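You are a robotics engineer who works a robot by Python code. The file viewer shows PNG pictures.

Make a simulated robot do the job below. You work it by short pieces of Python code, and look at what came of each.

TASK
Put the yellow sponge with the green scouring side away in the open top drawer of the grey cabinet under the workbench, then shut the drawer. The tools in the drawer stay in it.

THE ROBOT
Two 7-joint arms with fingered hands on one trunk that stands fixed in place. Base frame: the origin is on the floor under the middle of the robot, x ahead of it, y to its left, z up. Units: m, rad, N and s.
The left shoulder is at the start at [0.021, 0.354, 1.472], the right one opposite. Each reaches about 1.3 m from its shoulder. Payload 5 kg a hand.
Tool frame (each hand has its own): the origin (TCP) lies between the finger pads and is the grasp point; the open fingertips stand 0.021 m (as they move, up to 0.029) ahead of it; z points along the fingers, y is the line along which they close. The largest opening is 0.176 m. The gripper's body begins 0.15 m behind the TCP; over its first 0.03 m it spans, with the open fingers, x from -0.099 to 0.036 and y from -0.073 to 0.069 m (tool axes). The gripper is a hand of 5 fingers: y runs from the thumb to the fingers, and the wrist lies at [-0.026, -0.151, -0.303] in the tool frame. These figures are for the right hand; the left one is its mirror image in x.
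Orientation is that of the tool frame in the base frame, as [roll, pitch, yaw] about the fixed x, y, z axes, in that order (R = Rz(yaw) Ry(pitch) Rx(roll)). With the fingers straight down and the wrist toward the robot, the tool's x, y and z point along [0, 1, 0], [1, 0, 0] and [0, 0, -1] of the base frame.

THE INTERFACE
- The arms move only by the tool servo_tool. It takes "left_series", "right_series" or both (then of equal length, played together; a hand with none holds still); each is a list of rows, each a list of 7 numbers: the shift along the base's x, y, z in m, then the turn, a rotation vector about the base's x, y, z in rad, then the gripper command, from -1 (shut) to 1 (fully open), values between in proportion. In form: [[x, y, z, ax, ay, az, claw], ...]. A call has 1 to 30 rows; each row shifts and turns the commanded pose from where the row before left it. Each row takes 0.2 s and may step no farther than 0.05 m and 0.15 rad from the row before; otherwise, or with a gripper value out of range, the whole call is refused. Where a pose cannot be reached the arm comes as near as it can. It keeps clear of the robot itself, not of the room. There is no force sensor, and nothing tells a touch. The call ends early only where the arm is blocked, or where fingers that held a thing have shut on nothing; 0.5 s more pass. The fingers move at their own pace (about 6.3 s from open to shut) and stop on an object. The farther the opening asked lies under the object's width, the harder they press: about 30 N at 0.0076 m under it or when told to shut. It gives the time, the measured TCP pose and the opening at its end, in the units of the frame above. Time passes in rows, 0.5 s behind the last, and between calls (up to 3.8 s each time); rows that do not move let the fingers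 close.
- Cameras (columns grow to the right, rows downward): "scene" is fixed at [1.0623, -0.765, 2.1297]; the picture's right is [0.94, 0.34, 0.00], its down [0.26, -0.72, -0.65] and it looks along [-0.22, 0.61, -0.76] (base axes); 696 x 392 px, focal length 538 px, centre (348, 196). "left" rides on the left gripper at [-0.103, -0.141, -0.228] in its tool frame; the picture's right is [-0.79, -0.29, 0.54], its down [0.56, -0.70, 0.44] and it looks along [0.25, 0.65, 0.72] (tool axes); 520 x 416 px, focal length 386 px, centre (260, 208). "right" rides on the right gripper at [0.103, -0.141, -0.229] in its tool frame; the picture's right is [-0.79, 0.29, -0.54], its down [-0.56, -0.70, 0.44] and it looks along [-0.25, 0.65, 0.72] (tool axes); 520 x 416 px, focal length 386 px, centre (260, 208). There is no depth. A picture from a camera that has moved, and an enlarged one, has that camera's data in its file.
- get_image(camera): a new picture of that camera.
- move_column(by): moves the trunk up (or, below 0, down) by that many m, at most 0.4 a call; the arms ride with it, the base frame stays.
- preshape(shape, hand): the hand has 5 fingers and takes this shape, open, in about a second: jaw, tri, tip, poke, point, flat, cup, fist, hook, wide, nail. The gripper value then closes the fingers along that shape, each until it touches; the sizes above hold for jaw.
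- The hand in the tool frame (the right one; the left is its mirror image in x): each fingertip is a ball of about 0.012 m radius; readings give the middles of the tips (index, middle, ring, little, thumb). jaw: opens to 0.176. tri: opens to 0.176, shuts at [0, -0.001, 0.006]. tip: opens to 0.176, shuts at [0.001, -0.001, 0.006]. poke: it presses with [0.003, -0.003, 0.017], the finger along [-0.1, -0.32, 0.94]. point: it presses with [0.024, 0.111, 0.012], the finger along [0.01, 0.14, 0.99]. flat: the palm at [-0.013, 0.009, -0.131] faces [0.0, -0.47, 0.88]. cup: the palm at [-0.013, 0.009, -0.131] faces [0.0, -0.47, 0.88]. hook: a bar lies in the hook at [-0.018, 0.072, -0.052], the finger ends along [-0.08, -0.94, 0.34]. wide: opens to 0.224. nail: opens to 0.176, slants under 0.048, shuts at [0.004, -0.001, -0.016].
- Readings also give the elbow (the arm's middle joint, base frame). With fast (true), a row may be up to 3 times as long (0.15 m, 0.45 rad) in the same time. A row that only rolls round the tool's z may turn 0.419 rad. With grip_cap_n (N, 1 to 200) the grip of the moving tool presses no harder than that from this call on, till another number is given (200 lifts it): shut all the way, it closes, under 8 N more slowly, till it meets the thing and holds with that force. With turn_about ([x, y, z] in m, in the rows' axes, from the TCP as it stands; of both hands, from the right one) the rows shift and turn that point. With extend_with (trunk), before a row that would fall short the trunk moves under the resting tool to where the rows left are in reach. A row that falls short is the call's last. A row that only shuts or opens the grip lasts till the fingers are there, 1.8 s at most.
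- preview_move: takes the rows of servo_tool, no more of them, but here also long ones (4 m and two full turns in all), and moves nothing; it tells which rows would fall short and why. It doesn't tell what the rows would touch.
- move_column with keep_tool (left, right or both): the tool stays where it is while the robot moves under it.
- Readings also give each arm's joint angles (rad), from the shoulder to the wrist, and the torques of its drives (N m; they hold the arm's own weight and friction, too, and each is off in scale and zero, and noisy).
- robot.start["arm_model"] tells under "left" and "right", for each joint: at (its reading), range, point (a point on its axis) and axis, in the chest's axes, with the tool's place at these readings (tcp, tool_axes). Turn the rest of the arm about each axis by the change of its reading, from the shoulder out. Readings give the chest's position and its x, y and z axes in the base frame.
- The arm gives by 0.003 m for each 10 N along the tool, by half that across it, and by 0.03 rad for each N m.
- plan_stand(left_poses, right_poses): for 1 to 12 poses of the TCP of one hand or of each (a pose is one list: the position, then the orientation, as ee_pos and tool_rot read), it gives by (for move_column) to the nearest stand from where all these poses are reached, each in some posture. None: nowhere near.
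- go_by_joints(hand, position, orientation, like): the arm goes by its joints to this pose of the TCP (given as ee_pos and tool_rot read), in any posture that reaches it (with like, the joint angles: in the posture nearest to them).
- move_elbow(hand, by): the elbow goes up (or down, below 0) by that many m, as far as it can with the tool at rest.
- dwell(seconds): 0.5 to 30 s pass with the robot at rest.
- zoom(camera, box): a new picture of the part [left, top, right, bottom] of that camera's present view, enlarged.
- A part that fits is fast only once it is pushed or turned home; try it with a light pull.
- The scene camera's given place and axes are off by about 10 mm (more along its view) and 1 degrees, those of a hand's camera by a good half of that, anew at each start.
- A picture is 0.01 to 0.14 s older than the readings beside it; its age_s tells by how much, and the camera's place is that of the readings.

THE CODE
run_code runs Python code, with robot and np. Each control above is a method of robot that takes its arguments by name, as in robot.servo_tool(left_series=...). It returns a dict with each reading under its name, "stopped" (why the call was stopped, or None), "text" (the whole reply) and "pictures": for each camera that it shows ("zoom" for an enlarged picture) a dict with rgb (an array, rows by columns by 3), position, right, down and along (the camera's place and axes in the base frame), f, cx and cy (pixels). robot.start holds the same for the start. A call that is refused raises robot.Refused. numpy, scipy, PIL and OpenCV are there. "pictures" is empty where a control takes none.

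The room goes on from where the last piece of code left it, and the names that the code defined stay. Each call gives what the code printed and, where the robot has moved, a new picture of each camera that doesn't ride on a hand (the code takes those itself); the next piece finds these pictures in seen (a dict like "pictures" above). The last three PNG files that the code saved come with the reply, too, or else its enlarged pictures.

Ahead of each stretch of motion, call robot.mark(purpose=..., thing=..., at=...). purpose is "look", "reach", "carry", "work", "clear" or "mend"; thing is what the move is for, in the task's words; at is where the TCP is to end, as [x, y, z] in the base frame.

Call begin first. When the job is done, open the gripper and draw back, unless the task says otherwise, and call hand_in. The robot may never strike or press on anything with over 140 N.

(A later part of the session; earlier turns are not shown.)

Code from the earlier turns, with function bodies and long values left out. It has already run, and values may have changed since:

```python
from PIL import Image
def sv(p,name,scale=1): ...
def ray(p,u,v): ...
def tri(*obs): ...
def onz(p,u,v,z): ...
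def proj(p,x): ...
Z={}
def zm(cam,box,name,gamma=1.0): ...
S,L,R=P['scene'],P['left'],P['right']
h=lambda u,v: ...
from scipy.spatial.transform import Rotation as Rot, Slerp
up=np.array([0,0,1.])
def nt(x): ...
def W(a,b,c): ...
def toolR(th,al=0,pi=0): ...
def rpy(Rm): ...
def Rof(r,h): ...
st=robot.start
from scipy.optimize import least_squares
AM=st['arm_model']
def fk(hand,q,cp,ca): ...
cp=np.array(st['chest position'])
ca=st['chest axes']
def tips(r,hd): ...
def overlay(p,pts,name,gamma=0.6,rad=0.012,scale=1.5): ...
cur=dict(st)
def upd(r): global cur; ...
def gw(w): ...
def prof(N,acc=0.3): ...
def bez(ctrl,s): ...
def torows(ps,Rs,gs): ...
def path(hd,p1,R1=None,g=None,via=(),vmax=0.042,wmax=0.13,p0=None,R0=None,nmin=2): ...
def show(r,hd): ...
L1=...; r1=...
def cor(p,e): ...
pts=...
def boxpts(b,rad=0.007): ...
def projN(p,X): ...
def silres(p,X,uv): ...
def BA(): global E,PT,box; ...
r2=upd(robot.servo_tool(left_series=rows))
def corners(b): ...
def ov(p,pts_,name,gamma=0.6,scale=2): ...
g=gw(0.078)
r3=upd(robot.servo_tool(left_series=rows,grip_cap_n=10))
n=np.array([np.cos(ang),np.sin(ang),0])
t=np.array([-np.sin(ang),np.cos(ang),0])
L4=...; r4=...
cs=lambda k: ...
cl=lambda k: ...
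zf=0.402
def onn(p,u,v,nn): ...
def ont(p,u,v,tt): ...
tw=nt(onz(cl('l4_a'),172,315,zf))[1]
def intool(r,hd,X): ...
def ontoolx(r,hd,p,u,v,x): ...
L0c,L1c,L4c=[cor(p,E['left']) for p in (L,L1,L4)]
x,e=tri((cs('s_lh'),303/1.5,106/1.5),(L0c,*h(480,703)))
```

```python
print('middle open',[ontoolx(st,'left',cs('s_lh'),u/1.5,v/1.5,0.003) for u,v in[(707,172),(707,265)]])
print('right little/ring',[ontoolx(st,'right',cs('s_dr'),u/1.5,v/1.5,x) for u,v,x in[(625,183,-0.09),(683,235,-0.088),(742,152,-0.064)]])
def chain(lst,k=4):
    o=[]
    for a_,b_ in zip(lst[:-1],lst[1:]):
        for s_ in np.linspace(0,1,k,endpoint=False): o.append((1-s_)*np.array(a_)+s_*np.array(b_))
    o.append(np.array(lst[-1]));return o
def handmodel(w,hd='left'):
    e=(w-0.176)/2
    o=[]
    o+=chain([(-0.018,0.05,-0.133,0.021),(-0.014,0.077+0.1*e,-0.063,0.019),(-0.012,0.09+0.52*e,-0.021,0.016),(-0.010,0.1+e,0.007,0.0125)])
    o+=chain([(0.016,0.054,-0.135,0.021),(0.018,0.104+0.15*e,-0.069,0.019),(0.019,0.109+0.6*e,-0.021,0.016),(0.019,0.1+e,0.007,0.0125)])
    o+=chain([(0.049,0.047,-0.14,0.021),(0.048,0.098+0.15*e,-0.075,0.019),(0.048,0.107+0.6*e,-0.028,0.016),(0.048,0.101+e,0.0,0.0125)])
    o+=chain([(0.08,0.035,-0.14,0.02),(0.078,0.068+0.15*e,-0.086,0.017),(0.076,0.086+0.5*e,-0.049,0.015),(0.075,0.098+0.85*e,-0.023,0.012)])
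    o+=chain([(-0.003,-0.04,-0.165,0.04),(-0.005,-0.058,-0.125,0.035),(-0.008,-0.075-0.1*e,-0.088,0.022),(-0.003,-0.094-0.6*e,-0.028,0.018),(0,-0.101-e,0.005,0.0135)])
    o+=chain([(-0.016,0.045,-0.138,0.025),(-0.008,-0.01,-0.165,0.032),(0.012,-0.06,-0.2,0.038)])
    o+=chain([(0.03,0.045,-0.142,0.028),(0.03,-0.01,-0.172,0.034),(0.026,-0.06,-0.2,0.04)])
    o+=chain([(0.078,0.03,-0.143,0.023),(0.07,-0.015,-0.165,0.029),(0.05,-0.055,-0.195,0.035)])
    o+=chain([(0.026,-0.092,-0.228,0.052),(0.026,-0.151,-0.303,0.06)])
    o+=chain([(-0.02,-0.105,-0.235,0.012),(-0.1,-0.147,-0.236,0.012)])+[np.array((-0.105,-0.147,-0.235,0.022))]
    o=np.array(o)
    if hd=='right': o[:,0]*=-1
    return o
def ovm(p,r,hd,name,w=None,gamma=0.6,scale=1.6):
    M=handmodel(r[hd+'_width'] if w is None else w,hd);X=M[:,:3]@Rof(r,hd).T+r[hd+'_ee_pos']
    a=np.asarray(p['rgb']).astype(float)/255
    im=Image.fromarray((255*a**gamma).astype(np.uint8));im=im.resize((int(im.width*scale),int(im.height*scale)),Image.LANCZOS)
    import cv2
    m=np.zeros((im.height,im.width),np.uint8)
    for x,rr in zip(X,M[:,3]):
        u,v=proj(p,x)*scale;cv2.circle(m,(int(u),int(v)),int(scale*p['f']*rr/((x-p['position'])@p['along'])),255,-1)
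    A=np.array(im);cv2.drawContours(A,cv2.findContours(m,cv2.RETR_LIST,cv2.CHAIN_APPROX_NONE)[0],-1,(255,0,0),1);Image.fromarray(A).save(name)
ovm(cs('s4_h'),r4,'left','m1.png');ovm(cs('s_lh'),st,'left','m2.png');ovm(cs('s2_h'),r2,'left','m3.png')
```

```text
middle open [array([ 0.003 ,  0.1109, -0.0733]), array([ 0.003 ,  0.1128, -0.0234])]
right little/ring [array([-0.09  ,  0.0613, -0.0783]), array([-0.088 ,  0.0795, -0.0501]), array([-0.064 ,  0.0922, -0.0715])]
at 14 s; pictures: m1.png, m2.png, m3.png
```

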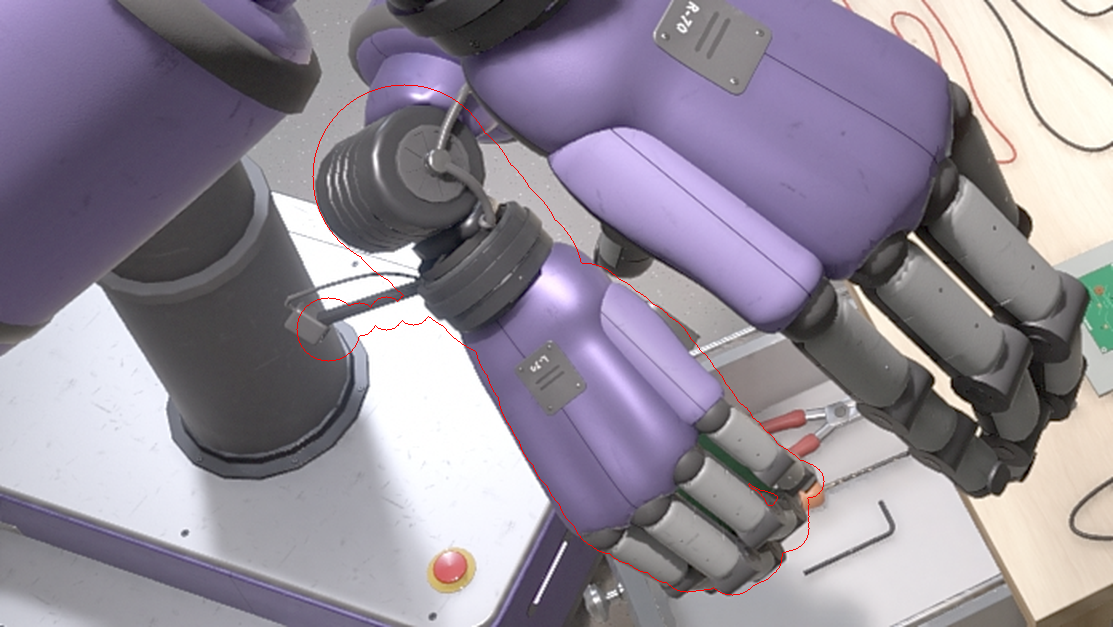

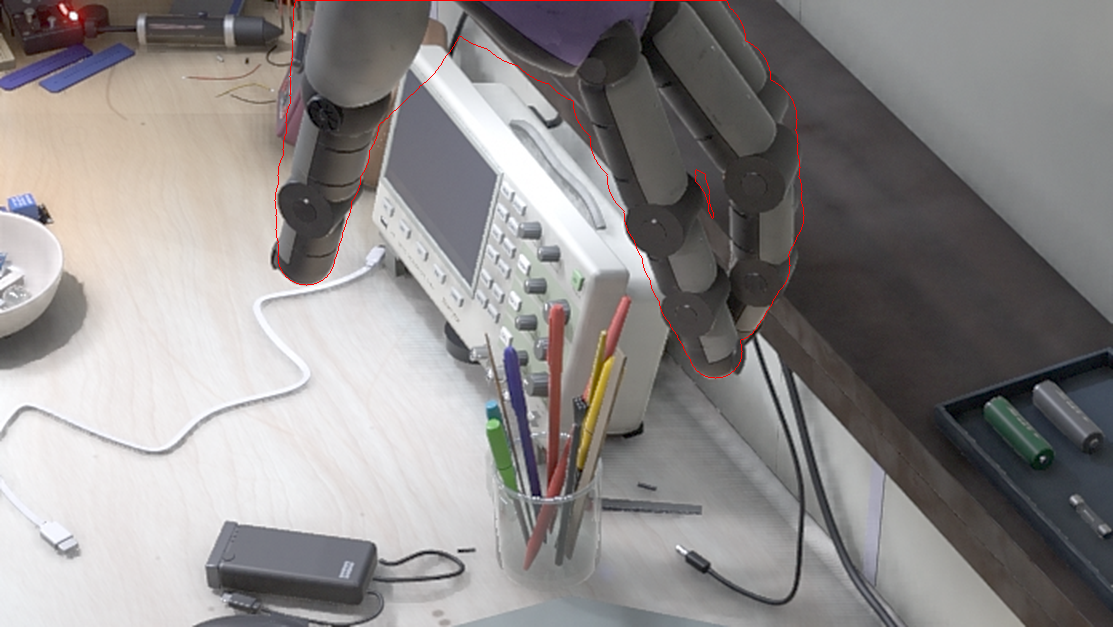

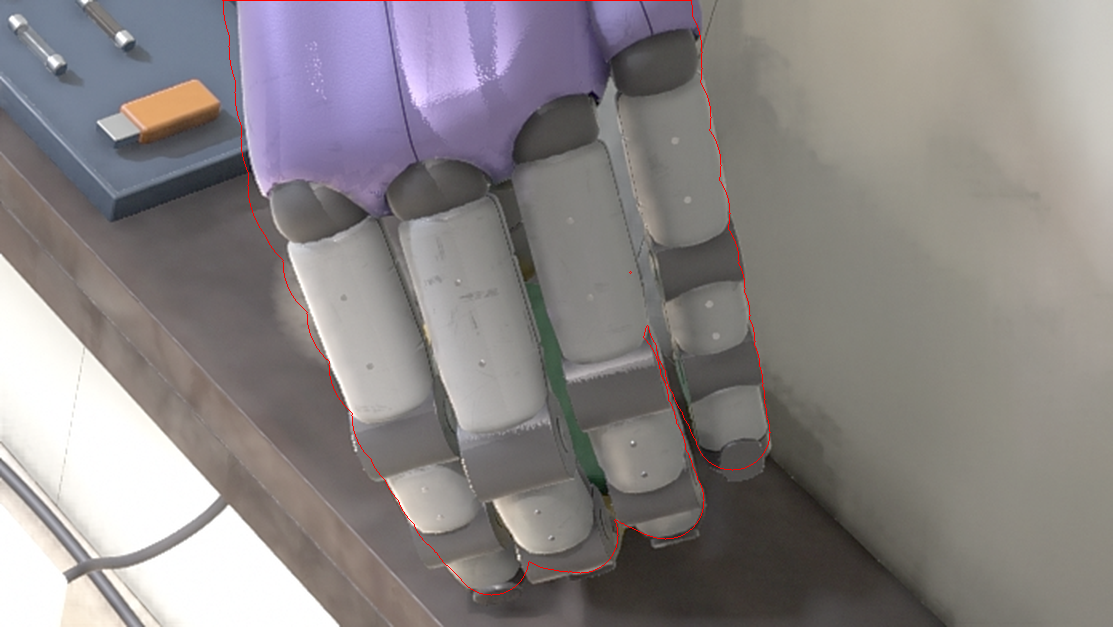

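```python
_hm=handmodel
def HM(w,hd='left'):
    sg=1 if hd=='left' else -1
    return np.vstack([_hm(w,hd),[-0.116*sg,-0.157,-0.246,0.026]])
Bnt=np.c_[n,t,up]
boxes={'front':([0.251,-0.677,0.38],[0.268,-0.286,0.594]),'ifront':([0.268,-0.645,0.39],[0.286,-0.317,0.512]),
'rwall':([0.268,-0.655,0.39],[0.63,-0.633,0.546]),'lwall':([0.268,-0.329,0.39],[0.63,-0.31,0.546]),
'cabtop':([0.52,-0.68,0.59],[1.0,-0.28,0.62]),'bench':([0.497,-0.775,0.66],[1.1,1.03,0.762]),'leg':([0.5,-0.77,0],[0.57,-0.69,0.73])}
tools={'sd':([0.365,-0.441,0.416],[0.44,-0.441,0.414],0.016),'shaft':([0.44,-0.441,0.414],[0.58,-0.441,0.406],0.004),
'key':([0.407,-0.502,0.405],[0.496,-0.499,0.405],0.003),'key2':([0.496,-0.499,0.405],[0.498,-0.47,0.405],0.003),'pl':([0.369,-0.39,0.408],[0.5,-0.37,0.408],0.008)}
def dbox(X,b):
    lo,hi=np.array(b[0]),np.array(b[1]);q=np.maximum(lo-X,X-hi);return np.linalg.norm(np.maximum(q,0),axis=1)+np.minimum(q.max(1),0)
def dcap(X,c):
    a_,b_=np.array(c[0]),np.array(c[1]);s_=np.clip((X-a_)@(b_-a_)/((b_-a_)@(b_-a_)),0,1);return np.linalg.norm(X-a_-s_[:,None]*(b_-a_),axis=1)-c[2]
gx,gy=np.meshgrid(np.linspace(-.047,.047,9),np.linspace(-.032,.032,7))
SPw=np.c_[gx.ravel(),gy.ravel(),0*gx.ravel()]@Rot.from_euler('z',box[3]).as_matrix().T+box[:3]
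SPt=intool(r3,'left',SPw);SPt[:,1]-=SPt[:,1].mean()+0.002;print('sponge bottom centre in tool',SPt.mean(0))
Mo=HM(0.108)
def clear(p,Rm,M=Mo):
    X=(M[:,:3]@Rm.T+p)@Bnt
    o={k:(dbox(X,b)-M[:,3]).min() for k,b in boxes.items()}
    o.update({k:(dcap(X,c)-M[:,3]).min() for k,c in tools.items() if not k.startswith('key')})
    return o
def place(nn,tt,th,al,pi):
    Rm=toolR(th,al,pi);z=zf+0.002-min((SPt@Rm.T)[:,2].min(),((Mo[:,:3]@Rm.T)[:,2]-Mo[:,3]).min()-0.002)
    p=W(nn,tt,z);o=clear(p,Rm);X=(SPt@Rm.T+p)@Bnt;X[:,2]=0.405
    return p,Rm,o,min(dcap(X,tools[k]).min() for k in['key','key2']),min(dcap(X+[0,0,.008],tools[k]).min() for k in['sd','shaft'])
from scipy.optimize import differential_evolution
for free in [True,False]:
  for tilt in [0.1,8,14]:
    for thr in [(-120,-52),(-52,0),(0,60)]:
        def f(x):
            p,Rm,o,k,sd=place(x[0],x[1],x[2],28.2+x[3],x[4])
            return -min(min(o.values()),k+0.008 if free else 1,sd+0.005)+0.01*max(0,np.hypot(x[3],x[4])-tilt)
        so=differential_evolution(f,[(0.3,0.55),(-0.6,-0.48),thr,(-tilt,tilt),(-tilt,tilt)],maxiter=40,popsize=8,seed=1,polish=False)
        x=so.x;p,Rm,o,k,sd=place(x[0],x[1],x[2],28.2+x[3],x[4])
        print(free,tilt,np.round(x,3),'min',round(-so.fun,4),'key',round(k,3),{a_:round(float(v),3) for a_,v in o.items() if v<0.025})
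```

```text
sponge bottom centre in tool [-0.0049 -0.002   0.0268]
True 0.1 [  0.401  -0.525 -91.314   0.06    0.033] min 0.0087 key 0.001 {'front': 0.021, 'ifront': 0.009, 'rwall': 0.009, 'bench': 0.009, 'sd': 0.009, 'shaft': 0.02}
True 0.1 [ 0.464 -0.519 -0.047 -0.097  0.021] min 0.0014 key -0.003 {'front': 0.002, 'rwall': 0.001, 'cabtop': 0.003, 'sd': 0.001, 'shaft': 0.021}
True 0.1 [ 0.421 -0.505 46.84   0.036 -0.013] min 0.0103 key 0.002 {'front': 0.015, 'rwall': 0.015}
True 8 [  0.492  -0.515 -67.618   5.324  -2.807] min 0.0072 key -0.001 {'rwall': 0.01, 'lwall': 0.011, 'bench': 0.023, 'shaft': 0.009}
True 8 [ 0.396 -0.525 -1.516 -7.887  0.046] min 0.0085 key 0.001 {'front': 0.016, 'ifront': 0.01, 'rwall': 0.009, 'sd': 0.01}
True 8 [ 0.421 -0.524 44.63  -3.388 -5.421] min 0.0103 key 0.002 {'rwall': 0.011, 'cabtop': 0.016}
True 14 [  0.415  -0.514 -91.851   8.431  -1.76 ] min 0.0086 key 0.001 {'front': 0.021, 'ifront': 0.009, 'rwall': 0.024, 'sd': 0.009, 'shaft': 0.016}
True 14 [  0.386  -0.528  -6.094 -13.903   1.579] min 0.01 key 0.002 {'front': 0.017, 'ifront': 0.011, 'rwall': 0.01, 'sd': 0.013}
True 14 [  0.4    -0.547  43.56  -13.905   1.617] min 0.0177 key 0.01 {'ifront': 0.019, 'rwall': 0.018}
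False 0.1 [  0.434  -0.519 -81.39    0.086  -0.038] min 0.0111 key -0.003 {'rwall': 0.011, 'bench': 0.011, 'sd': 0.011, 'shaft': 0.011}
False 0.1 [ 0.464 -0.519 -0.047 -0.097  0.021] min 0.0014 key -0.003 {'front': 0.002, 'rwall': 0.001, 'cabtop': 0.003, 'sd': 0.001, 'shaft': 0.021}
False 0.1 [ 0.437 -0.507 44.696 -0.077 -0.047] min 0.0142 key -0.002 {'front': 0.017, 'rwall': 0.014, 'cabtop': 0.015}
False 8 [  0.435  -0.518 -89.509   7.646  -2.359] min 0.0187 key -0.003 {'rwall': 0.019, 'bench': 0.019, 'sd': 0.021, 'shaft': 0.019}
False 8 [ 0.396 -0.524 -0.273 -7.714  0.368] min 0.0094 key -0.0 {'front': 0.015, 'ifront': 0.009, 'rwall': 0.01, 'sd': 0.01}
False 8 [ 0.413 -0.517 47.595 -7.396 -3.052] min 0.0266 key -0.003 {}
False 14 [  0.442  -0.513 -96.336  11.39   -7.703] min 0.0243 key -0.001 {'ifront': 0.025, 'rwall': 0.025, 'shaft': 0.025}
False 14 [  0.394  -0.527  -0.173 -13.732   0.912] min 0.0147 key -0.002 {'front': 0.023, 'ifront': 0.015, 'rwall': 0.015, 'sd': 0.015}
False 14 [  0.409  -0.527  48.269 -13.927  -1.166] min 0.0328 key -0.001 {}
at 14 s; pictures: none, as the robot has not moved
```

```python
for cand in [(0.41,-0.525,-88,31,0),(0.42,-0.525,-85,33,-2),(0.425,-0.527,-88,34,-3),(0.415,-0.527,-88,33,-4),(0.42,-0.53,-90,34,-4),(0.41,-0.535,45,19,0)]:
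    p,Rm,o,k,sd=place(*cand)
    print(cand,nt(p),'key',round(k,3),'sd',round(sd,3),{a_:round(float(v),3) for a_,v in o.items() if v<0.04},robot.plan_stand(left_poses=[list(p)+list(rpy(Rm))])['text'])
for pi in [0,30,45,60]:
    Rm=toolR(45,0,pi)
    print(pi,nt(Rm[:,2]),'right',robot.plan_stand(right_poses=[list(W(x,-0.56,0.52))+list(rpy(Rm)) for x in(0.13,0.3,0.48)])['text'],'left',robot.plan_stand(left_poses=[list(W(x,-0.40,0.52))+list(rpy(Rm)) for x in(0.13,0.3,0.48)])['text'])
zm('left',[0,340,200,416],'l4_d',0.6)
zm('right',[0,250,130,400],'r_leg',0.6)
```

```text
(0.41, -0.525, -88, 31, 0) [ 0.41   -0.525   0.4316] key -0.0 sd 0.017 {'front': 0.024, 'ifront': 0.013, 'rwall': 0.01, 'lwall': 0.027, 'bench': 0.022, 'sd': 0.009, 'shaft': 0.019} by: -0.3
(0.42, -0.525, -85, 33, -2) [ 0.42   -0.525   0.4337] key -0.003 sd 0.016 {'front': 0.028, 'ifront': 0.017, 'rwall': 0.008, 'lwall': 0.023, 'bench': 0.039, 'sd': 0.012, 'shaft': 0.02} by: -0.3
(0.425, -0.527, -88, 34, -3) [ 0.425  -0.527   0.4347] key -0.003 sd 0.019 {'front': 0.031, 'ifront': 0.02, 'rwall': 0.007, 'lwall': 0.023, 'bench': 0.031, 'sd': 0.018, 'shaft': 0.024} by: -0.3
(0.415, -0.527, -88, 33, -4) [ 0.415 -0.527  0.435] key -0.003 sd 0.018 {'front': 0.021, 'ifront': 0.011, 'rwall': 0.006, 'lwall': 0.025, 'sd': 0.015, 'shaft': 0.025} by: -0.3
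(0.42, -0.53, -90, 34, -4) [ 0.42   -0.53    0.4353] key -0.003 sd 0.022 {'front': 0.026, 'ifront': 0.015, 'rwall': 0.004, 'lwall': 0.023, 'bench': 0.034, 'sd': 0.02, 'shaft': 0.028} by: -0.3
(0.41, -0.535, 45, 19, 0) [ 0.41   -0.535   0.4365] key -0.002 sd 0.042 {'front': 0.024, 'ifront': 0.031, 'rwall': 0.016, 'cabtop': 0.034} by: -0.6
0 [ 0.  0. -1.] right by: -0.2 left by: None
30 [ 0.5    0.    -0.866] right by: -0.4 left by: None
45 [ 0.7071  0.     -0.7071] right by: -0.5 left by: None
60 [ 0.866  0.    -0.5  ] right by: -0.4 left by: None
l4_d (416, 520, 3) {'position': array([ 0.4081, -0.2246,  0.9415]), 'right': array([-0.5181, -0.1019, -0.8492]), 'down': array([-0.0014,  0.993 , -0.1182]), 'along': array([ 0.8553, -0.06  , -0.5146]), 'f': 1004.0, 'cx': 676.0, 'cy': -124.8, 'age_s': 0.023}
r_leg (416, 520, 3) {'position': array([ 0.6913, -0.2076,  1.5649]), 'right': array([ 0.2895, -0.7895,  0.5412]), 'down': array([-0.7025, -0.5592, -0.4402]), 'along': array([ 0.6501, -0.2528, -0.7165]), 'f': 1070.9, 'cx': 721.1, 'cy': -116.5, 'age_s': 0.023}
at 14 s; pictures: scene, l4_d.png, r_leg.png
```

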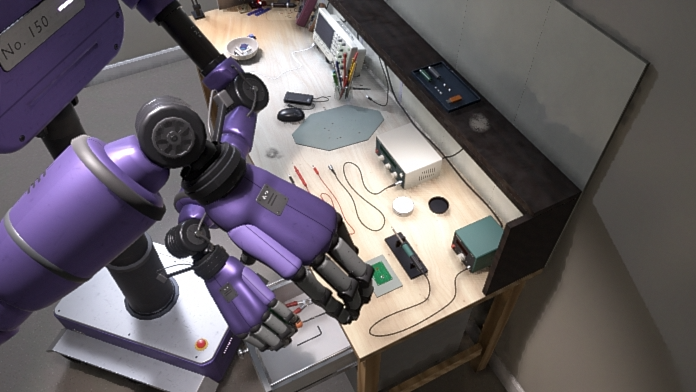

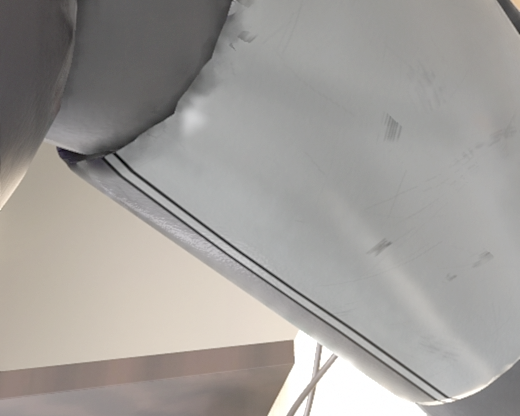

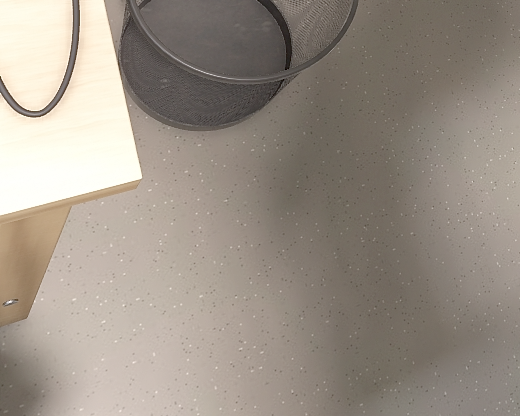

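```python
def toff(r,hd):
    p,Rm,_=fk(hd,r[hd+'_joint angles'],np.array(r['chest position']),r['chest axes']);return (np.array(r[hd+'_ee_pos'])-p),(np.array(r[hd+'_ee_pos'])-p)@Rm,Rot.from_matrix(Rm.T@Rof(r,hd)).as_rotvec()
for r in (st,r1,r2,r4):print(toff(r,'left'))
def ik(hd,p,Rm,cp_,ca_,q0,q3=None):
    off=toff(st,hd)[1]
    def f(q):
        pp,RR,J=fk(hd,q,cp_,ca_)
        return np.r_[(pp+RR@off-p)*10,Rot.from_matrix(RR@Rm.T).as_rotvec()*3,(q-q0)*0.003,[] if q3 is None else [(q[2]-q3)]]
    so=least_squares(f,q0);q=so.x;rg=np.array(AM[hd]['range'])
    return q,fk(hd,q,cp_,ca_)[2],np.abs(so.fun[:6]).max(),np.minimum(q-rg[:,0],rg[:,1]-q).min()
pP,RP,_,_,_=place(0.41,-0.523,-88,31,0)
def fore(J):
    X=np.array([J[5]*(1-s_)+J[3]*s_ for s_ in np.linspace(0,1,12)])@Bnt;return dbox(X,boxes['bench']).min()
for dz in [-0.1,-0.2,-0.3]:
    for q3 in [-1.2,-1.5,-1.8,-2.1,-2.4]:
        q,J,e,m=ik('left',pP,RP,cp+[0,0,dz],ca,np.array(r4['left_joint angles']),q3)
        print(dz,q3,np.round(q,2),'elbow',np.round(nt(J[3]),2),'wrist',np.round(nt(J[5]),3),round(e,3),round(m,2),'fore',round(fore(J),3))
p4=np.array(r4['left_ee_pos']);rv=Rot.from_matrix(RP@Rof(r4,'left').T).as_rotvec()
print(robot.preview_move(left_series=[list(pP+[0,0,0.2]-p4)+list(rv)+[g]]+[[0,0,-0.025,0,0,0,g]]*8)['text'])
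```

```text
(array([ 0.0187,  0.0009, -0.01  ]), array([0.0009, 0.0186, 0.0103]), array([ 0.0146, -0.0015, -0.001 ]))
(array([ 0.0185,  0.0007, -0.0152]), array([0.0086, 0.0031, 0.0221]), array([ 0.0033, -0.0122,  0.0024]))
(array([ 0.0178, -0.0001, -0.0179]), array([0.0066, 0.003 , 0.0242]), array([-0.0009, -0.0122,  0.0014]))
(array([ 0.0117,  0.0006, -0.0095]), array([0.003 , 0.0078, 0.0125]), array([ 0.0098, -0.0127,  0.0044]))
-0.1 -1.2 [ 0.46  0.15 -1.2   1.06  0.57 -0.33 -0.83] elbow [0.46 0.1  0.93] wrist [ 0.423 -0.304  0.713] 0.0 0.56 fore 0.065
-0.1 -1.5 [ 0.61  0.19 -1.5   1.06  0.35 -0.26 -0.32] elbow [0.51 0.07 0.97] wrist [ 0.423 -0.304  0.713] 0.0 0.59 fore 0.054
-0.1 -1.8 [ 0.76  0.18 -1.8   1.06 -0.04 -0.23  0.35] elbow [0.54 0.03 1.01] wrist [ 0.423 -0.304  0.713] 0.0 0.58 fore 0.052
-0.1 -2.1 [ 0.91  0.12 -2.1   1.06 -0.41 -0.27  1.01] elbow [ 0.55 -0.01  1.05] wrist [ 0.423 -0.304  0.713] 0.0 0.47 fore 0.051
-0.1 -2.4 [ 1.03  0.02 -2.4   1.06 -0.6  -0.36  1.51] elbow [ 0.55 -0.07  1.09] wrist [ 0.423 -0.304  0.713] 0.0 0.17 fore 0.055
-0.2 -1.2 [ 0.49  0.26 -1.2   1.36  0.45 -0.54 -0.64] elbow [0.5  0.13 0.84] wrist [ 0.423 -0.304  0.713] 0.0 0.66 fore 0.038
-0.2 -1.5 [ 0.68  0.3  -1.5   1.36  0.34 -0.46 -0.25] elbow [0.56 0.1  0.89] wrist [ 0.423 -0.304  0.713] 0.0 0.7 fore 0.028
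-0.2 -1.8 [ 0.88  0.29 -1.8   1.36  0.15 -0.41  0.21] elbow [0.6  0.05 0.95] wrist [ 0.423 -0.304  0.713] 0.0 0.69 fore 0.03
-0.2 -2.1 [ 1.06  0.22 -2.1   1.36 -0.1  -0.4   0.75] elbow [ 0.62 -0.01  1.01] wrist [ 0.423 -0.304  0.713] 0.0 0.47 fore 0.039
-0.2 -2.4 [ 1.22  0.08 -2.4   1.36 -0.33 -0.45  1.28] elbow [ 0.6  -0.08  1.07] wrist [ 0.423 -0.304  0.713] 0.0 0.17 fore 0.044
-0.3 -1.2 [ 0.56  0.33 -1.2   1.59  0.45 -0.72 -0.54] elbow [0.54 0.14 0.77] wrist [ 0.423 -0.304  0.713] 0.0 0.73 fore -0.01
-0.3 -1.5 [ 0.77  0.37 -1.5   1.59  0.4  -0.62 -0.21] elbow [0.61 0.1  0.83] wrist [ 0.423 -0.304  0.713] 0.0 0.78 fore 0.004
-0.3 -1.8 [ 1.    0.36 -1.8   1.59  0.28 -0.55  0.18] elbow [0.65 0.05 0.9 ] wrist [ 0.423 -0.304  0.713] 0.0 0.76 fore 0.013
-0.3 -2.1 [ 1.21  0.28 -2.1   1.59  0.09 -0.5   0.64] elbow [ 0.66 -0.01  0.98] wrist [ 0.423 -0.304  0.713] 0.0 0.47 fore 0.026
-0.3 -2.4 [ 1.4   0.12 -2.4   1.59 -0.15 -0.51  1.19] elbow [ 0.63 -0.08  1.06] wrist [ 0.423 -0.304  0.713] 0.0 0.17 fore 0.038
every row is in reach
left fingertips at the last pose, as now bent (base frame): [[0.656, -0.131, 0.42], [0.681, -0.129, 0.435], [0.702, -0.122, 0.456], [0.714, -0.126, 0.489], [0.66, -0.027, 0.427]]
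at 14 s; pictures: scene
```

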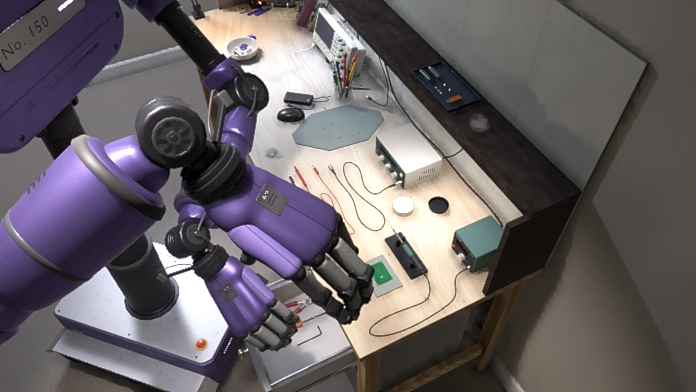

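```python
boxes['bench']=([0.497,-0.775,0.725],[1.1,1.03,0.762]);boxes['apron']=([0.515,-0.76,0.64],[1.1,1.03,0.73])
def place2(nn,tt,th,al,pi):
    p,Rm,o,k,sd=place(nn,tt,th,al,pi)
    w=nt(p+Rm@[0.026,-0.155,-0.303]);e=np.array([0.47,0.02,1.03]);u=(e-w)/np.linalg.norm(e-w)
    X=w+np.outer([0,.05,.1,.15,.2,.25],u);o['fore']=(dbox(X,boxes['bench'])-[.065,.065,.07,.07,.075,.075]).min()
    return p,Rm,o,k,sd
for tilt in [5,12]:
  for th in [-90,-80,-70,-60,-45,-30,-15,-5,5,15,25,35,45]:
    def f(x):
        p,Rm,o,k,sd=place2(x[0],x[1],th,28.2+x[2],x[3])
        return -min(min(o.values()),sd+0.005)+0.01*max(0,np.hypot(x[2],x[3])-tilt)
    so=differential_evolution(f,[(0.3,0.55),(-0.6,-0.48),(-tilt,tilt),(-tilt,tilt)],maxiter=40,popsize=8,seed=1,polish=False)
    x=so.x;p,Rm,o,k,sd=place2(x[0],x[1],th,28.2+x[2],x[3])
    print(tilt,th,np.round(x,3),'min',round(-so.fun,4),'key',round(k,3),{a_:round(float(v),3) for a_,v in o.items() if v<0.025},robot.plan_stand(left_poses=[list(p)+list(rpy(Rm))])['text'])
```

```text
5 -90 [ 0.41  -0.519  1.51  -4.766] min 0.0101 key -0.001 {'front': 0.021, 'ifront': 0.01, 'rwall': 0.012, 'sd': 0.01, 'shaft': 0.02, 'fore': 0.01} by: -0.3
5 -80 [ 0.439 -0.517  4.026 -2.944] min 0.0122 key -0.003 {'rwall': 0.012, 'lwall': 0.025, 'sd': 0.015, 'shaft': 0.012, 'fore': 0.013} by: -0.3
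5 -70 [ 0.476 -0.516  4.036 -2.936] min 0.0091 key -0.003 {'rwall': 0.009, 'lwall': 0.016, 'shaft': 0.009, 'fore': 0.01} by: -0.3
5 -60 [ 0.496 -0.503  0.111 -4.999] min 0.008 key -0.003 {'front': 0.022, 'rwall': 0.013, 'cabtop': 0.009, 'apron': 0.015, 'shaft': 0.008, 'fore': 0.011} by: -0.3
5 -45 [ 0.481 -0.508 -4.154 -2.782] min -0.0004 key -0.002 {'front': -0.0, 'rwall': 0.004, 'cabtop': -0.0, 'apron': 0.016, 'sd': 0.016, 'shaft': 0.005} by: -0.3
5 -30 [ 0.472 -0.493  2.494 -4.276] min -0.0016 key -0.002 {'front': -0.002, 'rwall': 0.016, 'cabtop': 0.011, 'sd': -0.001, 'shaft': 0.007} by: -0.3
5 -15 [ 0.46  -0.52  -3.103 -3.907] min -0.0004 key -0.002 {'front': 0.012, 'rwall': -0.0, 'cabtop': 0.001, 'sd': -0.0, 'shaft': 0.015} by: -0.4
5 -5 [ 0.451 -0.527 -4.694  1.722] min 0.0054 key -0.003 {'front': 0.016, 'rwall': 0.005, 'cabtop': 0.009, 'sd': 0.005} by: -0.4
5 5 [ 0.449 -0.522 -4.381  2.408] min 0.0078 key -0.003 {'front': 0.014, 'rwall': 0.008, 'cabtop': 0.009, 'sd': 0.008} by: -0.4
5 15 [ 0.42  -0.519 -4.36   2.448] min 0.0094 key -0.003 {'front': 0.012, 'ifront': 0.024, 'rwall': 0.009, 'sd': 0.014} by: -0.6
5 25 [ 0.416 -0.517 -4.682  1.739] min 0.0123 key -0.002 {'front': 0.013, 'ifront': 0.023, 'rwall': 0.012, 'sd': 0.023} by: -0.6
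5 35 [ 0.399 -0.512 -4.964  0.503] min 0.0122 key -0.003 {'front': 0.012, 'ifront': 0.012, 'rwall': 0.021} by: -0.6
5 45 [ 0.42  -0.512 -3.374 -3.692] min 0.0209 key 0.001 {'front': 0.021, 'rwall': 0.021, 'cabtop': 0.021} by: -0.6
12 -90 [ 0.434 -0.518 10.142 -6.355] min 0.0176 key -0.003 {'ifront': 0.018, 'rwall': 0.018, 'sd': 0.022, 'shaft': 0.022, 'fore': 0.018} by: -0.3
12 -80 [ 0.472 -0.511  9.365 -7.321] min 0.0166 key -0.002 {'rwall': 0.017, 'lwall': 0.019, 'shaft': 0.017, 'fore': 0.017} by: -0.3
12 -70 [ 0.494 -0.508  7.115 -6.608] min 0.0132 key -0.002 {'rwall': 0.013, 'lwall': 0.014, 'shaft': 0.013, 'fore': 0.017} by: -0.3
12 -60 [ 0.52  -0.488  9.178 -7.304] min 0.006 key 0.001 {'front': 0.015, 'lwall': 0.007, 'cabtop': 0.006, 'apron': 0.019, 'shaft': 0.02} by: -0.3
12 -45 [ 0.468 -0.507 -6.797 -2.666] min 0.0053 key -0.001 {'front': 0.01, 'rwall': 0.005, 'cabtop': 0.006, 'apron': 0.019, 'sd': 0.006, 'shaft': 0.005} by: -0.3
12 -30 [  0.471  -0.502   0.833 -10.167] min 0.0035 key -0.003 {'front': 0.004, 'rwall': 0.003, 'cabtop': 0.004, 'sd': 0.004, 'shaft': 0.015} by: -0.4
12 -15 [  0.375  -0.519 -11.853  -1.849] min 0.0067 key 0.002 {'front': 0.007, 'ifront': 0.007, 'rwall': 0.007, 'sd': 0.007} by: -0.3
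12 -5 [  0.388  -0.524 -11.814  -1.363] min 0.012 key -0.001 {'front': 0.019, 'ifront': 0.012, 'rwall': 0.012, 'sd': 0.012} by: -0.4
12 5 [  0.401  -0.526 -11.809   1.997] min 0.0157 key -0.001 {'front': 0.023, 'ifront': 0.016, 'rwall': 0.016, 'sd': 0.016} by: -0.4
12 15 [  0.427  -0.525 -11.073   4.407] min 0.0194 key -0.003 {'rwall': 0.019, 'cabtop': 0.022, 'sd': 0.021} by: -0.4
12 25 [  0.417  -0.525 -11.662   2.706] min 0.0237 key -0.003 {'rwall': 0.024} by: -0.6
12 35 [  0.408  -0.521 -11.406  -3.691] min 0.0274 key -0.002 {} by: -0.6
12 45 [  0.406  -0.526 -11.344  -3.737] min 0.0309 key -0.003 {} by: -0.6
at 14 s; pictures: scene
```

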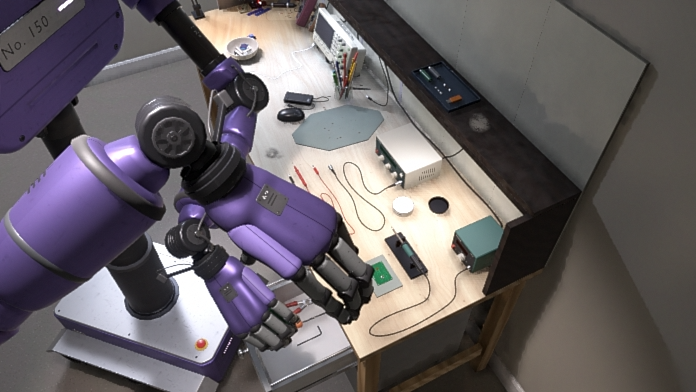

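```python
for cand in [(0.405,-0.53,15,16,1),(0.405,-0.533,20,16,1),(0.405,-0.536,25,16,1),(0.405,-0.538,30,16,0),(0.405,-0.54,40,16,0)]:
    p,Rm,o,k,sd=place2(*cand)
    print(cand,nt(p),'key',round(k,3),'sd',round(sd,3),{a_:round(float(v),3) for a_,v in o.items() if v<0.04})
    rv=Rot.from_matrix(Rm@Rof(r4,'left').T).as_rotvec();ph=p.copy();ph[2]=0.79
    print('   at hover',min(clear(ph,Rm).items(),key=lambda kv:kv[1]),min(min(clear(p+[0,0,z],Rm).values()) for z in np.arange(0,.36,.01)))
    print('   ',robot.preview_move(left_series=[list(ph-p4)+list(rv)+[g]]+[[0,0,-0.025,0,0,0,g]]*8)['text'][:230])
    for dz in [-0.2,-0.25]:
      for q3 in [-1.3,-1.6,-1.9]:
        q,J,e,m=ik('left',p,Rm,cp+[0,0,dz],ca,np.array(r4['left_joint angles']),q3)
        print('      ',dz,q3,np.round(q,2),'elbow',np.round(nt(J[3]),2),round(e,3),round(m,2),'fore',round(fore(J),3))
```

```text
(0.405, -0.53, 15, 16, 1) [ 0.405  -0.53    0.4381] key -0.001 sd 0.019 {'front': 0.025, 'ifront': 0.019, 'rwall': 0.014, 'cabtop': 0.037, 'sd': 0.029}
   at hover ('bench', np.float64(0.02462250995128137)) -0.0188199442493228
    left hand would fall short: row 9 (row 9: the arm would meet the robot's body; short by 0.012 m and 0.0 rad; the last pose is in reach with the trunk moved by -0.1 m; with extend_with the robot looks for a place from which the row
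       -0.2 -1.3 [ 0.61 -0.26 -1.3   0.86 -0.17 -1.48  1.41] elbow [ 0.35 -0.08  0.89] 0.0 0.15 fore 0.195
       -0.2 -1.6 [ 0.76 -0.24 -1.6   0.86  0.15 -1.48  1.57] elbow [ 0.39 -0.1   0.93] 0.0 0.16 fore 0.191
       -0.2 -1.9 [ 0.91 -0.26 -1.9   0.86  0.46 -1.43  1.72] elbow [ 0.41 -0.14  0.97] 0.0 0.14 fore 0.201
       -0.25 -1.3 [ 0.64 -0.21 -1.3   1.01 -0.14 -1.59  1.38] elbow [ 0.37 -0.07  0.84] 0.0 0.19 fore 0.146
       -0.25 -1.6 [ 0.82 -0.19 -1.6   1.01  0.2  -1.58  1.57] elbow [ 0.42 -0.1   0.89] 0.0 0.21 fore 0.148
       -0.25 -1.9 [ 0.99 -0.22 -1.9   1.01  0.52 -1.52  1.75] elbow [ 0.44 -0.14  0.95] 0.0 0.18 fore 0.174
(0.405, -0.533, 20, 16, 1) [ 0.405  -0.533   0.4381] key -0.003 sd 0.025 {'front': 0.025, 'ifront': 0.018, 'rwall': 0.013, 'cabtop': 0.037, 'sd': 0.038}
   at hover ('bench', np.float64(0.02388025558980268)) -0.02057247949508127
    left hand would fall short: row 8, 9 (row 8: the arm would meet the robot's body; short by 0.022 m and 0.0 rad; the last pose is in reach with the trunk moved by -0.15 m; with extend_with the robot looks for a place from which the
       -0.2 -1.3 [ 0.64 -0.31 -1.3   0.76 -0.14 -1.49  1.48] elbow [ 0.33 -0.1   0.9 ] 0.0 0.09 fore 0.215
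       -0.2 -1.6 [ 0.78 -0.29 -1.6   0.76  0.19 -1.48  1.62] elbow [ 0.37 -0.12  0.94] 0.0 0.11 fore 0.209
       -0.2 -1.9 [ 0.91 -0.32 -1.9   0.76  0.51 -1.44  1.75] elbow [ 0.38 -0.15  0.98] 0.0 0.08 fore 0.215
       -0.25 -1.3 [ 0.66 -0.26 -1.3   0.93 -0.11 -1.61  1.45] elbow [ 0.36 -0.09  0.85] 0.0 0.15 fore 0.163
       -0.25 -1.6 [ 0.83 -0.24 -1.6   0.93  0.23 -1.6   1.62] elbow [ 0.4  -0.12  0.9 ] 0.0 0.16 fore 0.164
       -0.25 -1.9 [ 0.99 -0.27 -1.9   0.93  0.56 -1.53  1.78] elbow [ 0.42 -0.15  0.95] 0.0 0.14 fore 0.185
(0.405, -0.536, 25, 16, 1) [ 0.405  -0.536   0.4381] key -0.001 sd 0.03 {'front': 0.025, 'ifront': 0.018, 'rwall': 0.013, 'cabtop': 0.037}
   at hover ('bench', np.float64(0.023489222536910413)) -0.021612871671274497
    left hand would fall short: row 6, 7, 8, 9 (row 6: the arm would meet the robot's body; short by 0.003 m and 0.0 rad; the last pose is in reach with the trunk moved by -0.15 m; with extend_with the robot looks for a place from whi
       -0.2 -1.3 [ 0.67 -0.37 -1.3   0.64 -0.1  -1.49  1.55] elbow [ 0.32 -0.12  0.92] 0.0 0.03 fore 0.235
       -0.2 -1.6 [ 0.79 -0.36 -1.6   0.64  0.23 -1.48  1.67] elbow [ 0.34 -0.14  0.95] 0.0 0.04 fore 0.228
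       -0.2 -1.9 [ 0.9  -0.38 -1.9   0.64  0.55 -1.44  1.77] elbow [ 0.36 -0.16  0.98] 0.0 0.02 fore 0.231
       -0.25 -1.3 [ 0.69 -0.3  -1.3   0.84 -0.08 -1.62  1.52] elbow [ 0.35 -0.11  0.87] 0.0 0.1 fore 0.182
       -0.25 -1.6 [ 0.84 -0.29 -1.6   0.84  0.27 -1.61  1.67] elbow [ 0.38 -0.13  0.91] 0.0 0.11 fore 0.182
       -0.25 -1.9 [ 0.99 -0.31 -1.9   0.84  0.61 -1.54  1.82] elbow [ 0.4  -0.16  0.95] 0.0 0.09 fore 0.198
(0.405, -0.538, 30, 16, 0) [ 0.405  -0.538   0.4384] key -0.0 sd 0.036 {'front': 0.028, 'ifront': 0.02, 'rwall': 0.013, 'cabtop': 0.035}
   at hover ('bench', np.float64(0.022610141147647065)) -0.023326050513565604
    left hand would fall short: row 6, 7, 8, 9 (row 6: the arm would meet the robot's body; short by 0.025 m and 0.0 rad; the last pose is in reach with the trunk moved by -0.2 m; with extend_with the robot looks for a place from whic
       -0.2 -1.3 [ 0.72 -0.44 -1.3   0.49 -0.03 -1.46  1.61] elbow [ 0.3  -0.14  0.95] 0.0 -0.04 fore 0.251
       -0.2 -1.6 [ 0.8  -0.43 -1.6   0.49  0.29 -1.45  1.7 ] elbow [ 0.31 -0.16  0.97] 0.0 -0.03 fore 0.246
       -0.2 -1.9 [ 0.89 -0.45 -1.9   0.49  0.62 -1.42  1.77] elbow [ 0.32 -0.17  0.99] 0.0 -0.05 fore 0.246
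       -0.25 -1.3 [ 0.73 -0.35 -1.3   0.73 -0.01 -1.63  1.58] elbow [ 0.34 -0.13  0.89] 0.0 0.05 fore 0.202
       -0.25 -1.6 [ 0.86 -0.34 -1.6   0.73  0.33 -1.6   1.72] elbow [ 0.37 -0.15  0.92] 0.0 0.06 fore 0.2
       -0.25 -1.9 [ 0.99 -0.36 -1.9   0.73  0.68 -1.54  1.84] elbow [ 0.38 -0.17  0.96] 0.0 0.04 fore 0.21
(0.405, -0.54, 40, 16, 0) [ 0.405  -0.54    0.4384] key 0.001 sd 0.045 {'front': 0.023, 'ifront': 0.024, 'rwall': 0.016, 'cabtop': 0.036}
   at hover ('bench', np.float64(0.02017301746371741)) -0.02537407311400151
    left hand would fall short: row 4, 5, 6, 7, 8, 9 (row 4: the arm would meet the robot's body; short by 0.023 m and 0.0 rad; the last pose is in reach with the trunk moved by -0.25 m; with extend_with the robot looks for a place fr
       -0.2 -1.3 [ 0.79 -0.6  -1.3   0.15  0.07 -1.37  1.73] elbow [ 0.25 -0.19  1.  ] 0.057 -0.19 fore 0.263
       -0.2 -1.6 [ 0.82 -0.59 -1.6   0.15  0.38 -1.36  1.75] elbow [ 0.25 -0.19  1.  ] 0.057 -0.19 fore 0.263
       -0.2 -1.9 [ 0.85 -0.6  -1.9   0.15  0.69 -1.35  1.77] elbow [ 0.25 -0.19  1.  ] 0.057 -0.2 fore 0.263
       -0.25 -1.3 [ 0.79 -0.48 -1.3   0.47  0.08 -1.59  1.71] elbow [ 0.3  -0.17  0.93] 0.0 -0.07 fore 0.243
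       -0.25 -1.6 [ 0.88 -0.47 -1.6   0.47  0.42 -1.57  1.79] elbow [ 0.32 -0.18  0.95] 0.0 -0.06 fore 0.239
       -0.25 -1.9 [ 0.96 -0.48 -1.9   0.47  0.75 -1.53  1.86] elbow [ 0.32 -0.19  0.97] 0.0 -0.08 fore 0.24
at 14 s; pictures: scene
```

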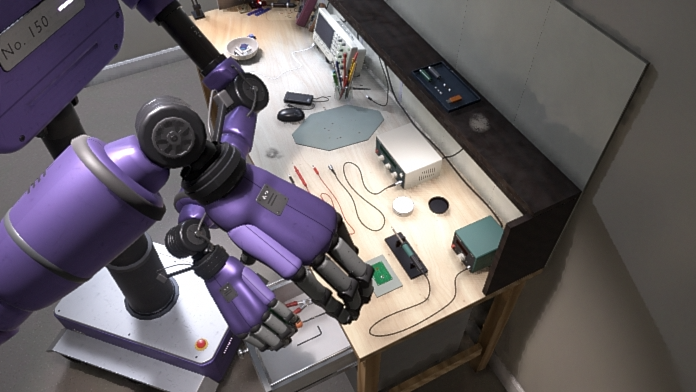

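```python
pP,RP,o,k,sd=place2(0.405,-0.529,17,16.5,0.5);print(nt(pP),o,k,sd)
for z in np.arange(0.80,0.43,-0.03):
    print(round(z,2),[(nn,)+tuple((a_,round(float(v),3)) for a_,v in [min(clear(W(nn,-0.52,z),RP).items(),key=lambda kv:kv[1])]) for nn in [0.35,0.36,0.375,0.39,0.405,0.42]])
H2=W(0.358,-0.515,0.80)
rows=path('left',H2,RP,g)
def sim(hd,rows,M,p0=None,R0=None):
    p=np.array(cur[hd+'_ee_pos']) if p0 is None else p0.copy();Rm=Rof(cur,hd) if R0 is None else R0
    for r_ in rows:
        p=p+r_[:3];Rm=Rot.from_rotvec(r_[3:6]).as_matrix()@Rm
        a_,v=min(clear(p,Rm,M).items(),key=lambda kv:kv[1]);print(np.round(nt(p),3),a_,round(float(v),3))
sim('left',rows,Mo);print(robot.preview_move(left_series=rows)['text'])
```

```text
[ 0.405  -0.529   0.4377] {'front': np.float64(0.025482801133640536), 'ifront': np.float64(0.018498452514023142), 'rwall': np.float64(0.014253499249421837), 'lwall': np.float64(0.15366666164706544), 'cabtop': np.float64(0.03782344377393659), 'bench': np.float64(0.11349889118386369), 'leg': np.float64(0.08977251463277212), 'apron': np.float64(0.057354499300397765), 'sd': np.float64(0.03089727681180337), 'shaft': np.float64(0.07221255769870537), 'pl': np.float64(0.0896945072858195), 'fore': np.float64(0.11565671778784485)} -0.0007254951127287561 0.018850341009919454
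0.8 [(0.35, ('bench', 0.072)), (0.36, ('bench', 0.064)), (0.375, ('bench', 0.053)), (0.39, ('bench', 0.042)), (0.405, ('bench', 0.032)), (0.42, ('bench', 0.024))]
0.77 [(0.35, ('bench', 0.055)), (0.36, ('bench', 0.047)), (0.375, ('bench', 0.034)), (0.39, ('bench', 0.022)), (0.405, ('bench', 0.011)), (0.42, ('bench', -0.001))]
0.74 [(0.35, ('bench', 0.04)), (0.36, ('bench', 0.031)), (0.375, ('bench', 0.018)), (0.39, ('bench', 0.005)), (0.405, ('bench', -0.007)), (0.42, ('bench', -0.018))]
0.71 [(0.35, ('bench', 0.037)), (0.36, ('bench', 0.027)), (0.375, ('bench', 0.012)), (0.39, ('bench', -0.003)), (0.405, ('bench', -0.018)), (0.42, ('bench', -0.029))]
0.68 [(0.35, ('bench', 0.035)), (0.36, ('bench', 0.025)), (0.375, ('bench', 0.01)), (0.39, ('bench', -0.004)), (0.405, ('bench', -0.019)), (0.42, ('bench', -0.034))]
0.65 [(0.35, ('bench', 0.035)), (0.36, ('bench', 0.025)), (0.375, ('bench', 0.01)), (0.39, ('bench', -0.005)), (0.405, ('bench', -0.02)), (0.42, ('bench', -0.03))]
0.62 [(0.35, ('front', 0.018)), (0.36, ('front', 0.026)), (0.375, ('bench', 0.016)), (0.39, ('bench', 0.004)), (0.405, ('bench', -0.008)), (0.42, ('bench', -0.017))]
0.59 [(0.35, ('front', 0.003)), (0.36, ('front', 0.011)), (0.375, ('front', 0.025)), (0.39, ('apron', 0.013)), (0.405, ('apron', -0.002)), (0.42, ('apron', -0.017))]
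0.56 [(0.35, ('front', -0.008)), (0.36, ('front', 0.001)), (0.375, ('front', 0.016)), (0.39, ('apron', 0.013)), (0.405, ('apron', -0.002)), (0.42, ('apron', -0.017))]
0.53 [(0.35, ('front', -0.015)), (0.36, ('front', -0.006)), (0.375, ('front', 0.009)), (0.39, ('cabtop', 0.018)), (0.405, ('cabtop', 0.003)), (0.42, ('cabtop', -0.012))]
0.5 [(0.35, ('front', -0.02)), (0.36, ('front', -0.011)), (0.375, ('front', 0.004)), (0.39, ('cabtop', 0.018)), (0.405, ('cabtop', 0.003)), (0.42, ('cabtop', -0.011))]
0.47 [(0.35, ('ifront', -0.024)), (0.36, ('ifront', -0.017)), (0.375, ('ifront', -0.002)), (0.39, ('ifront', 0.011)), (0.405, ('cabtop', 0.019)), (0.42, ('cabtop', 0.007))]
0.44 [(0.35, ('ifront', -0.027)), (0.36, ('ifront', -0.024)), (0.375, ('ifront', -0.009)), (0.39, ('ifront', 0.005)), (0.405, ('ifront', 0.019)), (0.42, ('sd', 0.02))]
[ 0.332 -0.583  0.79 ] bench 0.118
[ 0.334 -0.578  0.79 ] bench 0.112
[ 0.337 -0.571  0.792] bench 0.103
[ 0.34  -0.562  0.793] bench 0.095
[ 0.343 -0.554  0.794] bench 0.087
[ 0.346 -0.546  0.795] bench 0.081
[ 0.349 -0.538  0.797] bench 0.075
[ 0.352 -0.53   0.798] bench 0.071
[ 0.355 -0.522  0.799] bench 0.068
[ 0.357 -0.517  0.8  ] bench 0.066
[ 0.358 -0.515  0.8  ] bench 0.066
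every row is in reach
left fingertips at the last pose, as now bent (base frame): [[0.667, -0.104, 0.79], [0.658, -0.078, 0.798], [0.644, -0.055, 0.813], [0.642, -0.035, 0.842], [0.565, -0.126, 0.794]]
at 14 s; pictures: scene
```

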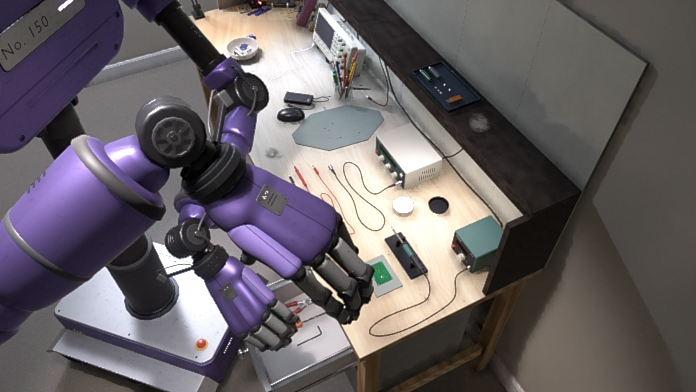

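```python
for z in [0.36,0.375,0.39]:
    print(z,[nt(onz(cs('s4_c'),*uv,z)) for uv in[(308,200),(329,243),(322,228),(330,225)]])
for z in [0.05,0.1,0.15]:
    print(z,[nt(onz(cs('s4_c'),*uv,z)) for uv in[(233,238),(310,391)]])
print('bench edge',[nt(onz(cs('s4_c'),*uv,0.761)) for uv in[(270,0),(349,137)]],nt(onz(cor(Z['r_leg'],E['right']),141,179,0.761)),nt(onz(cor(Z['r_leg'],E['right']),0,217,0.761)))
print('bench underside',nt(onn(cs('s4_c'),349,171,0.4995)))
print('leg',[nt(onz(cs('s4_c'),*uv,0.731)) for uv in[(388,152),(509,92)]])
a_=np.asarray(L4['rgb']).astype(float)/255
zm('left',[190,250,350,416],'l4_e',0.5)
zm('left',[220,370,320,416],'l4_f',0.45)
```

```text
0.36 [array([ 0.5524, -0.6387,  0.36  ]), array([ 0.5517, -0.6603,  0.36  ]), array([ 0.5521, -0.6529,  0.36  ]), array([ 0.5558, -0.6533,  0.36  ])]
0.375 [array([ 0.5495, -0.6441,  0.375 ]), array([ 0.5488, -0.6656,  0.375 ]), array([ 0.5492, -0.6582,  0.375 ]), array([ 0.553 , -0.6586,  0.375 ])]
0.39 [array([ 0.5467, -0.6496,  0.39  ]), array([ 0.546 , -0.6709,  0.39  ]), array([ 0.5464, -0.6636,  0.39  ]), array([ 0.5501, -0.664 ,  0.39  ])]
0.05 [array([ 0.5672, -0.5256,  0.05  ]), array([ 0.5663, -0.6148,  0.05  ])]
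0.1 [array([ 0.5587, -0.5439,  0.1   ]), array([ 0.5579, -0.6309,  0.1   ])]
0.15 [array([ 0.5503, -0.5622,  0.15  ]), array([ 0.5495, -0.647 ,  0.15  ])]
bench edge [array([ 0.4977, -0.714 ,  0.761 ]), array([ 0.4992, -0.7718,  0.761 ])] [ 0.4995 -0.7755  0.761 ] [ 0.4979 -0.6968  0.761 ]
bench underside [ 0.4995 -0.7717  0.7314]
leg [array([ 0.5151, -0.7717,  0.731 ]), array([ 0.5642, -0.7716,  0.731 ])]
l4_e (416, 520, 3) {'position': array([ 0.4081, -0.2246,  0.9415]), 'right': array([-0.5181, -0.1019, -0.8492]), 'down': array([-0.0014,  0.993 , -0.1182]), 'along': array([ 0.8553, -0.06  , -0.5146]), 'f': 967.7, 'cx': 234.9, 'cy': -105.3, 'age_s': 0.023}
l4_f (416, 520, 3) {'position': array([ 0.4081, -0.2246,  0.9415]), 'right': array([-0.5181, -0.1019, -0.8492]), 'down': array([-0.0014,  0.993 , -0.1182]), 'along': array([ 0.8553, -0.06  , -0.5146]), 'f': 2008.0, 'cx': 208.0, 'cy': -665.6, 'age_s': 0.023}
at 14 s; pictures: l4_e.png, l4_f.png
```

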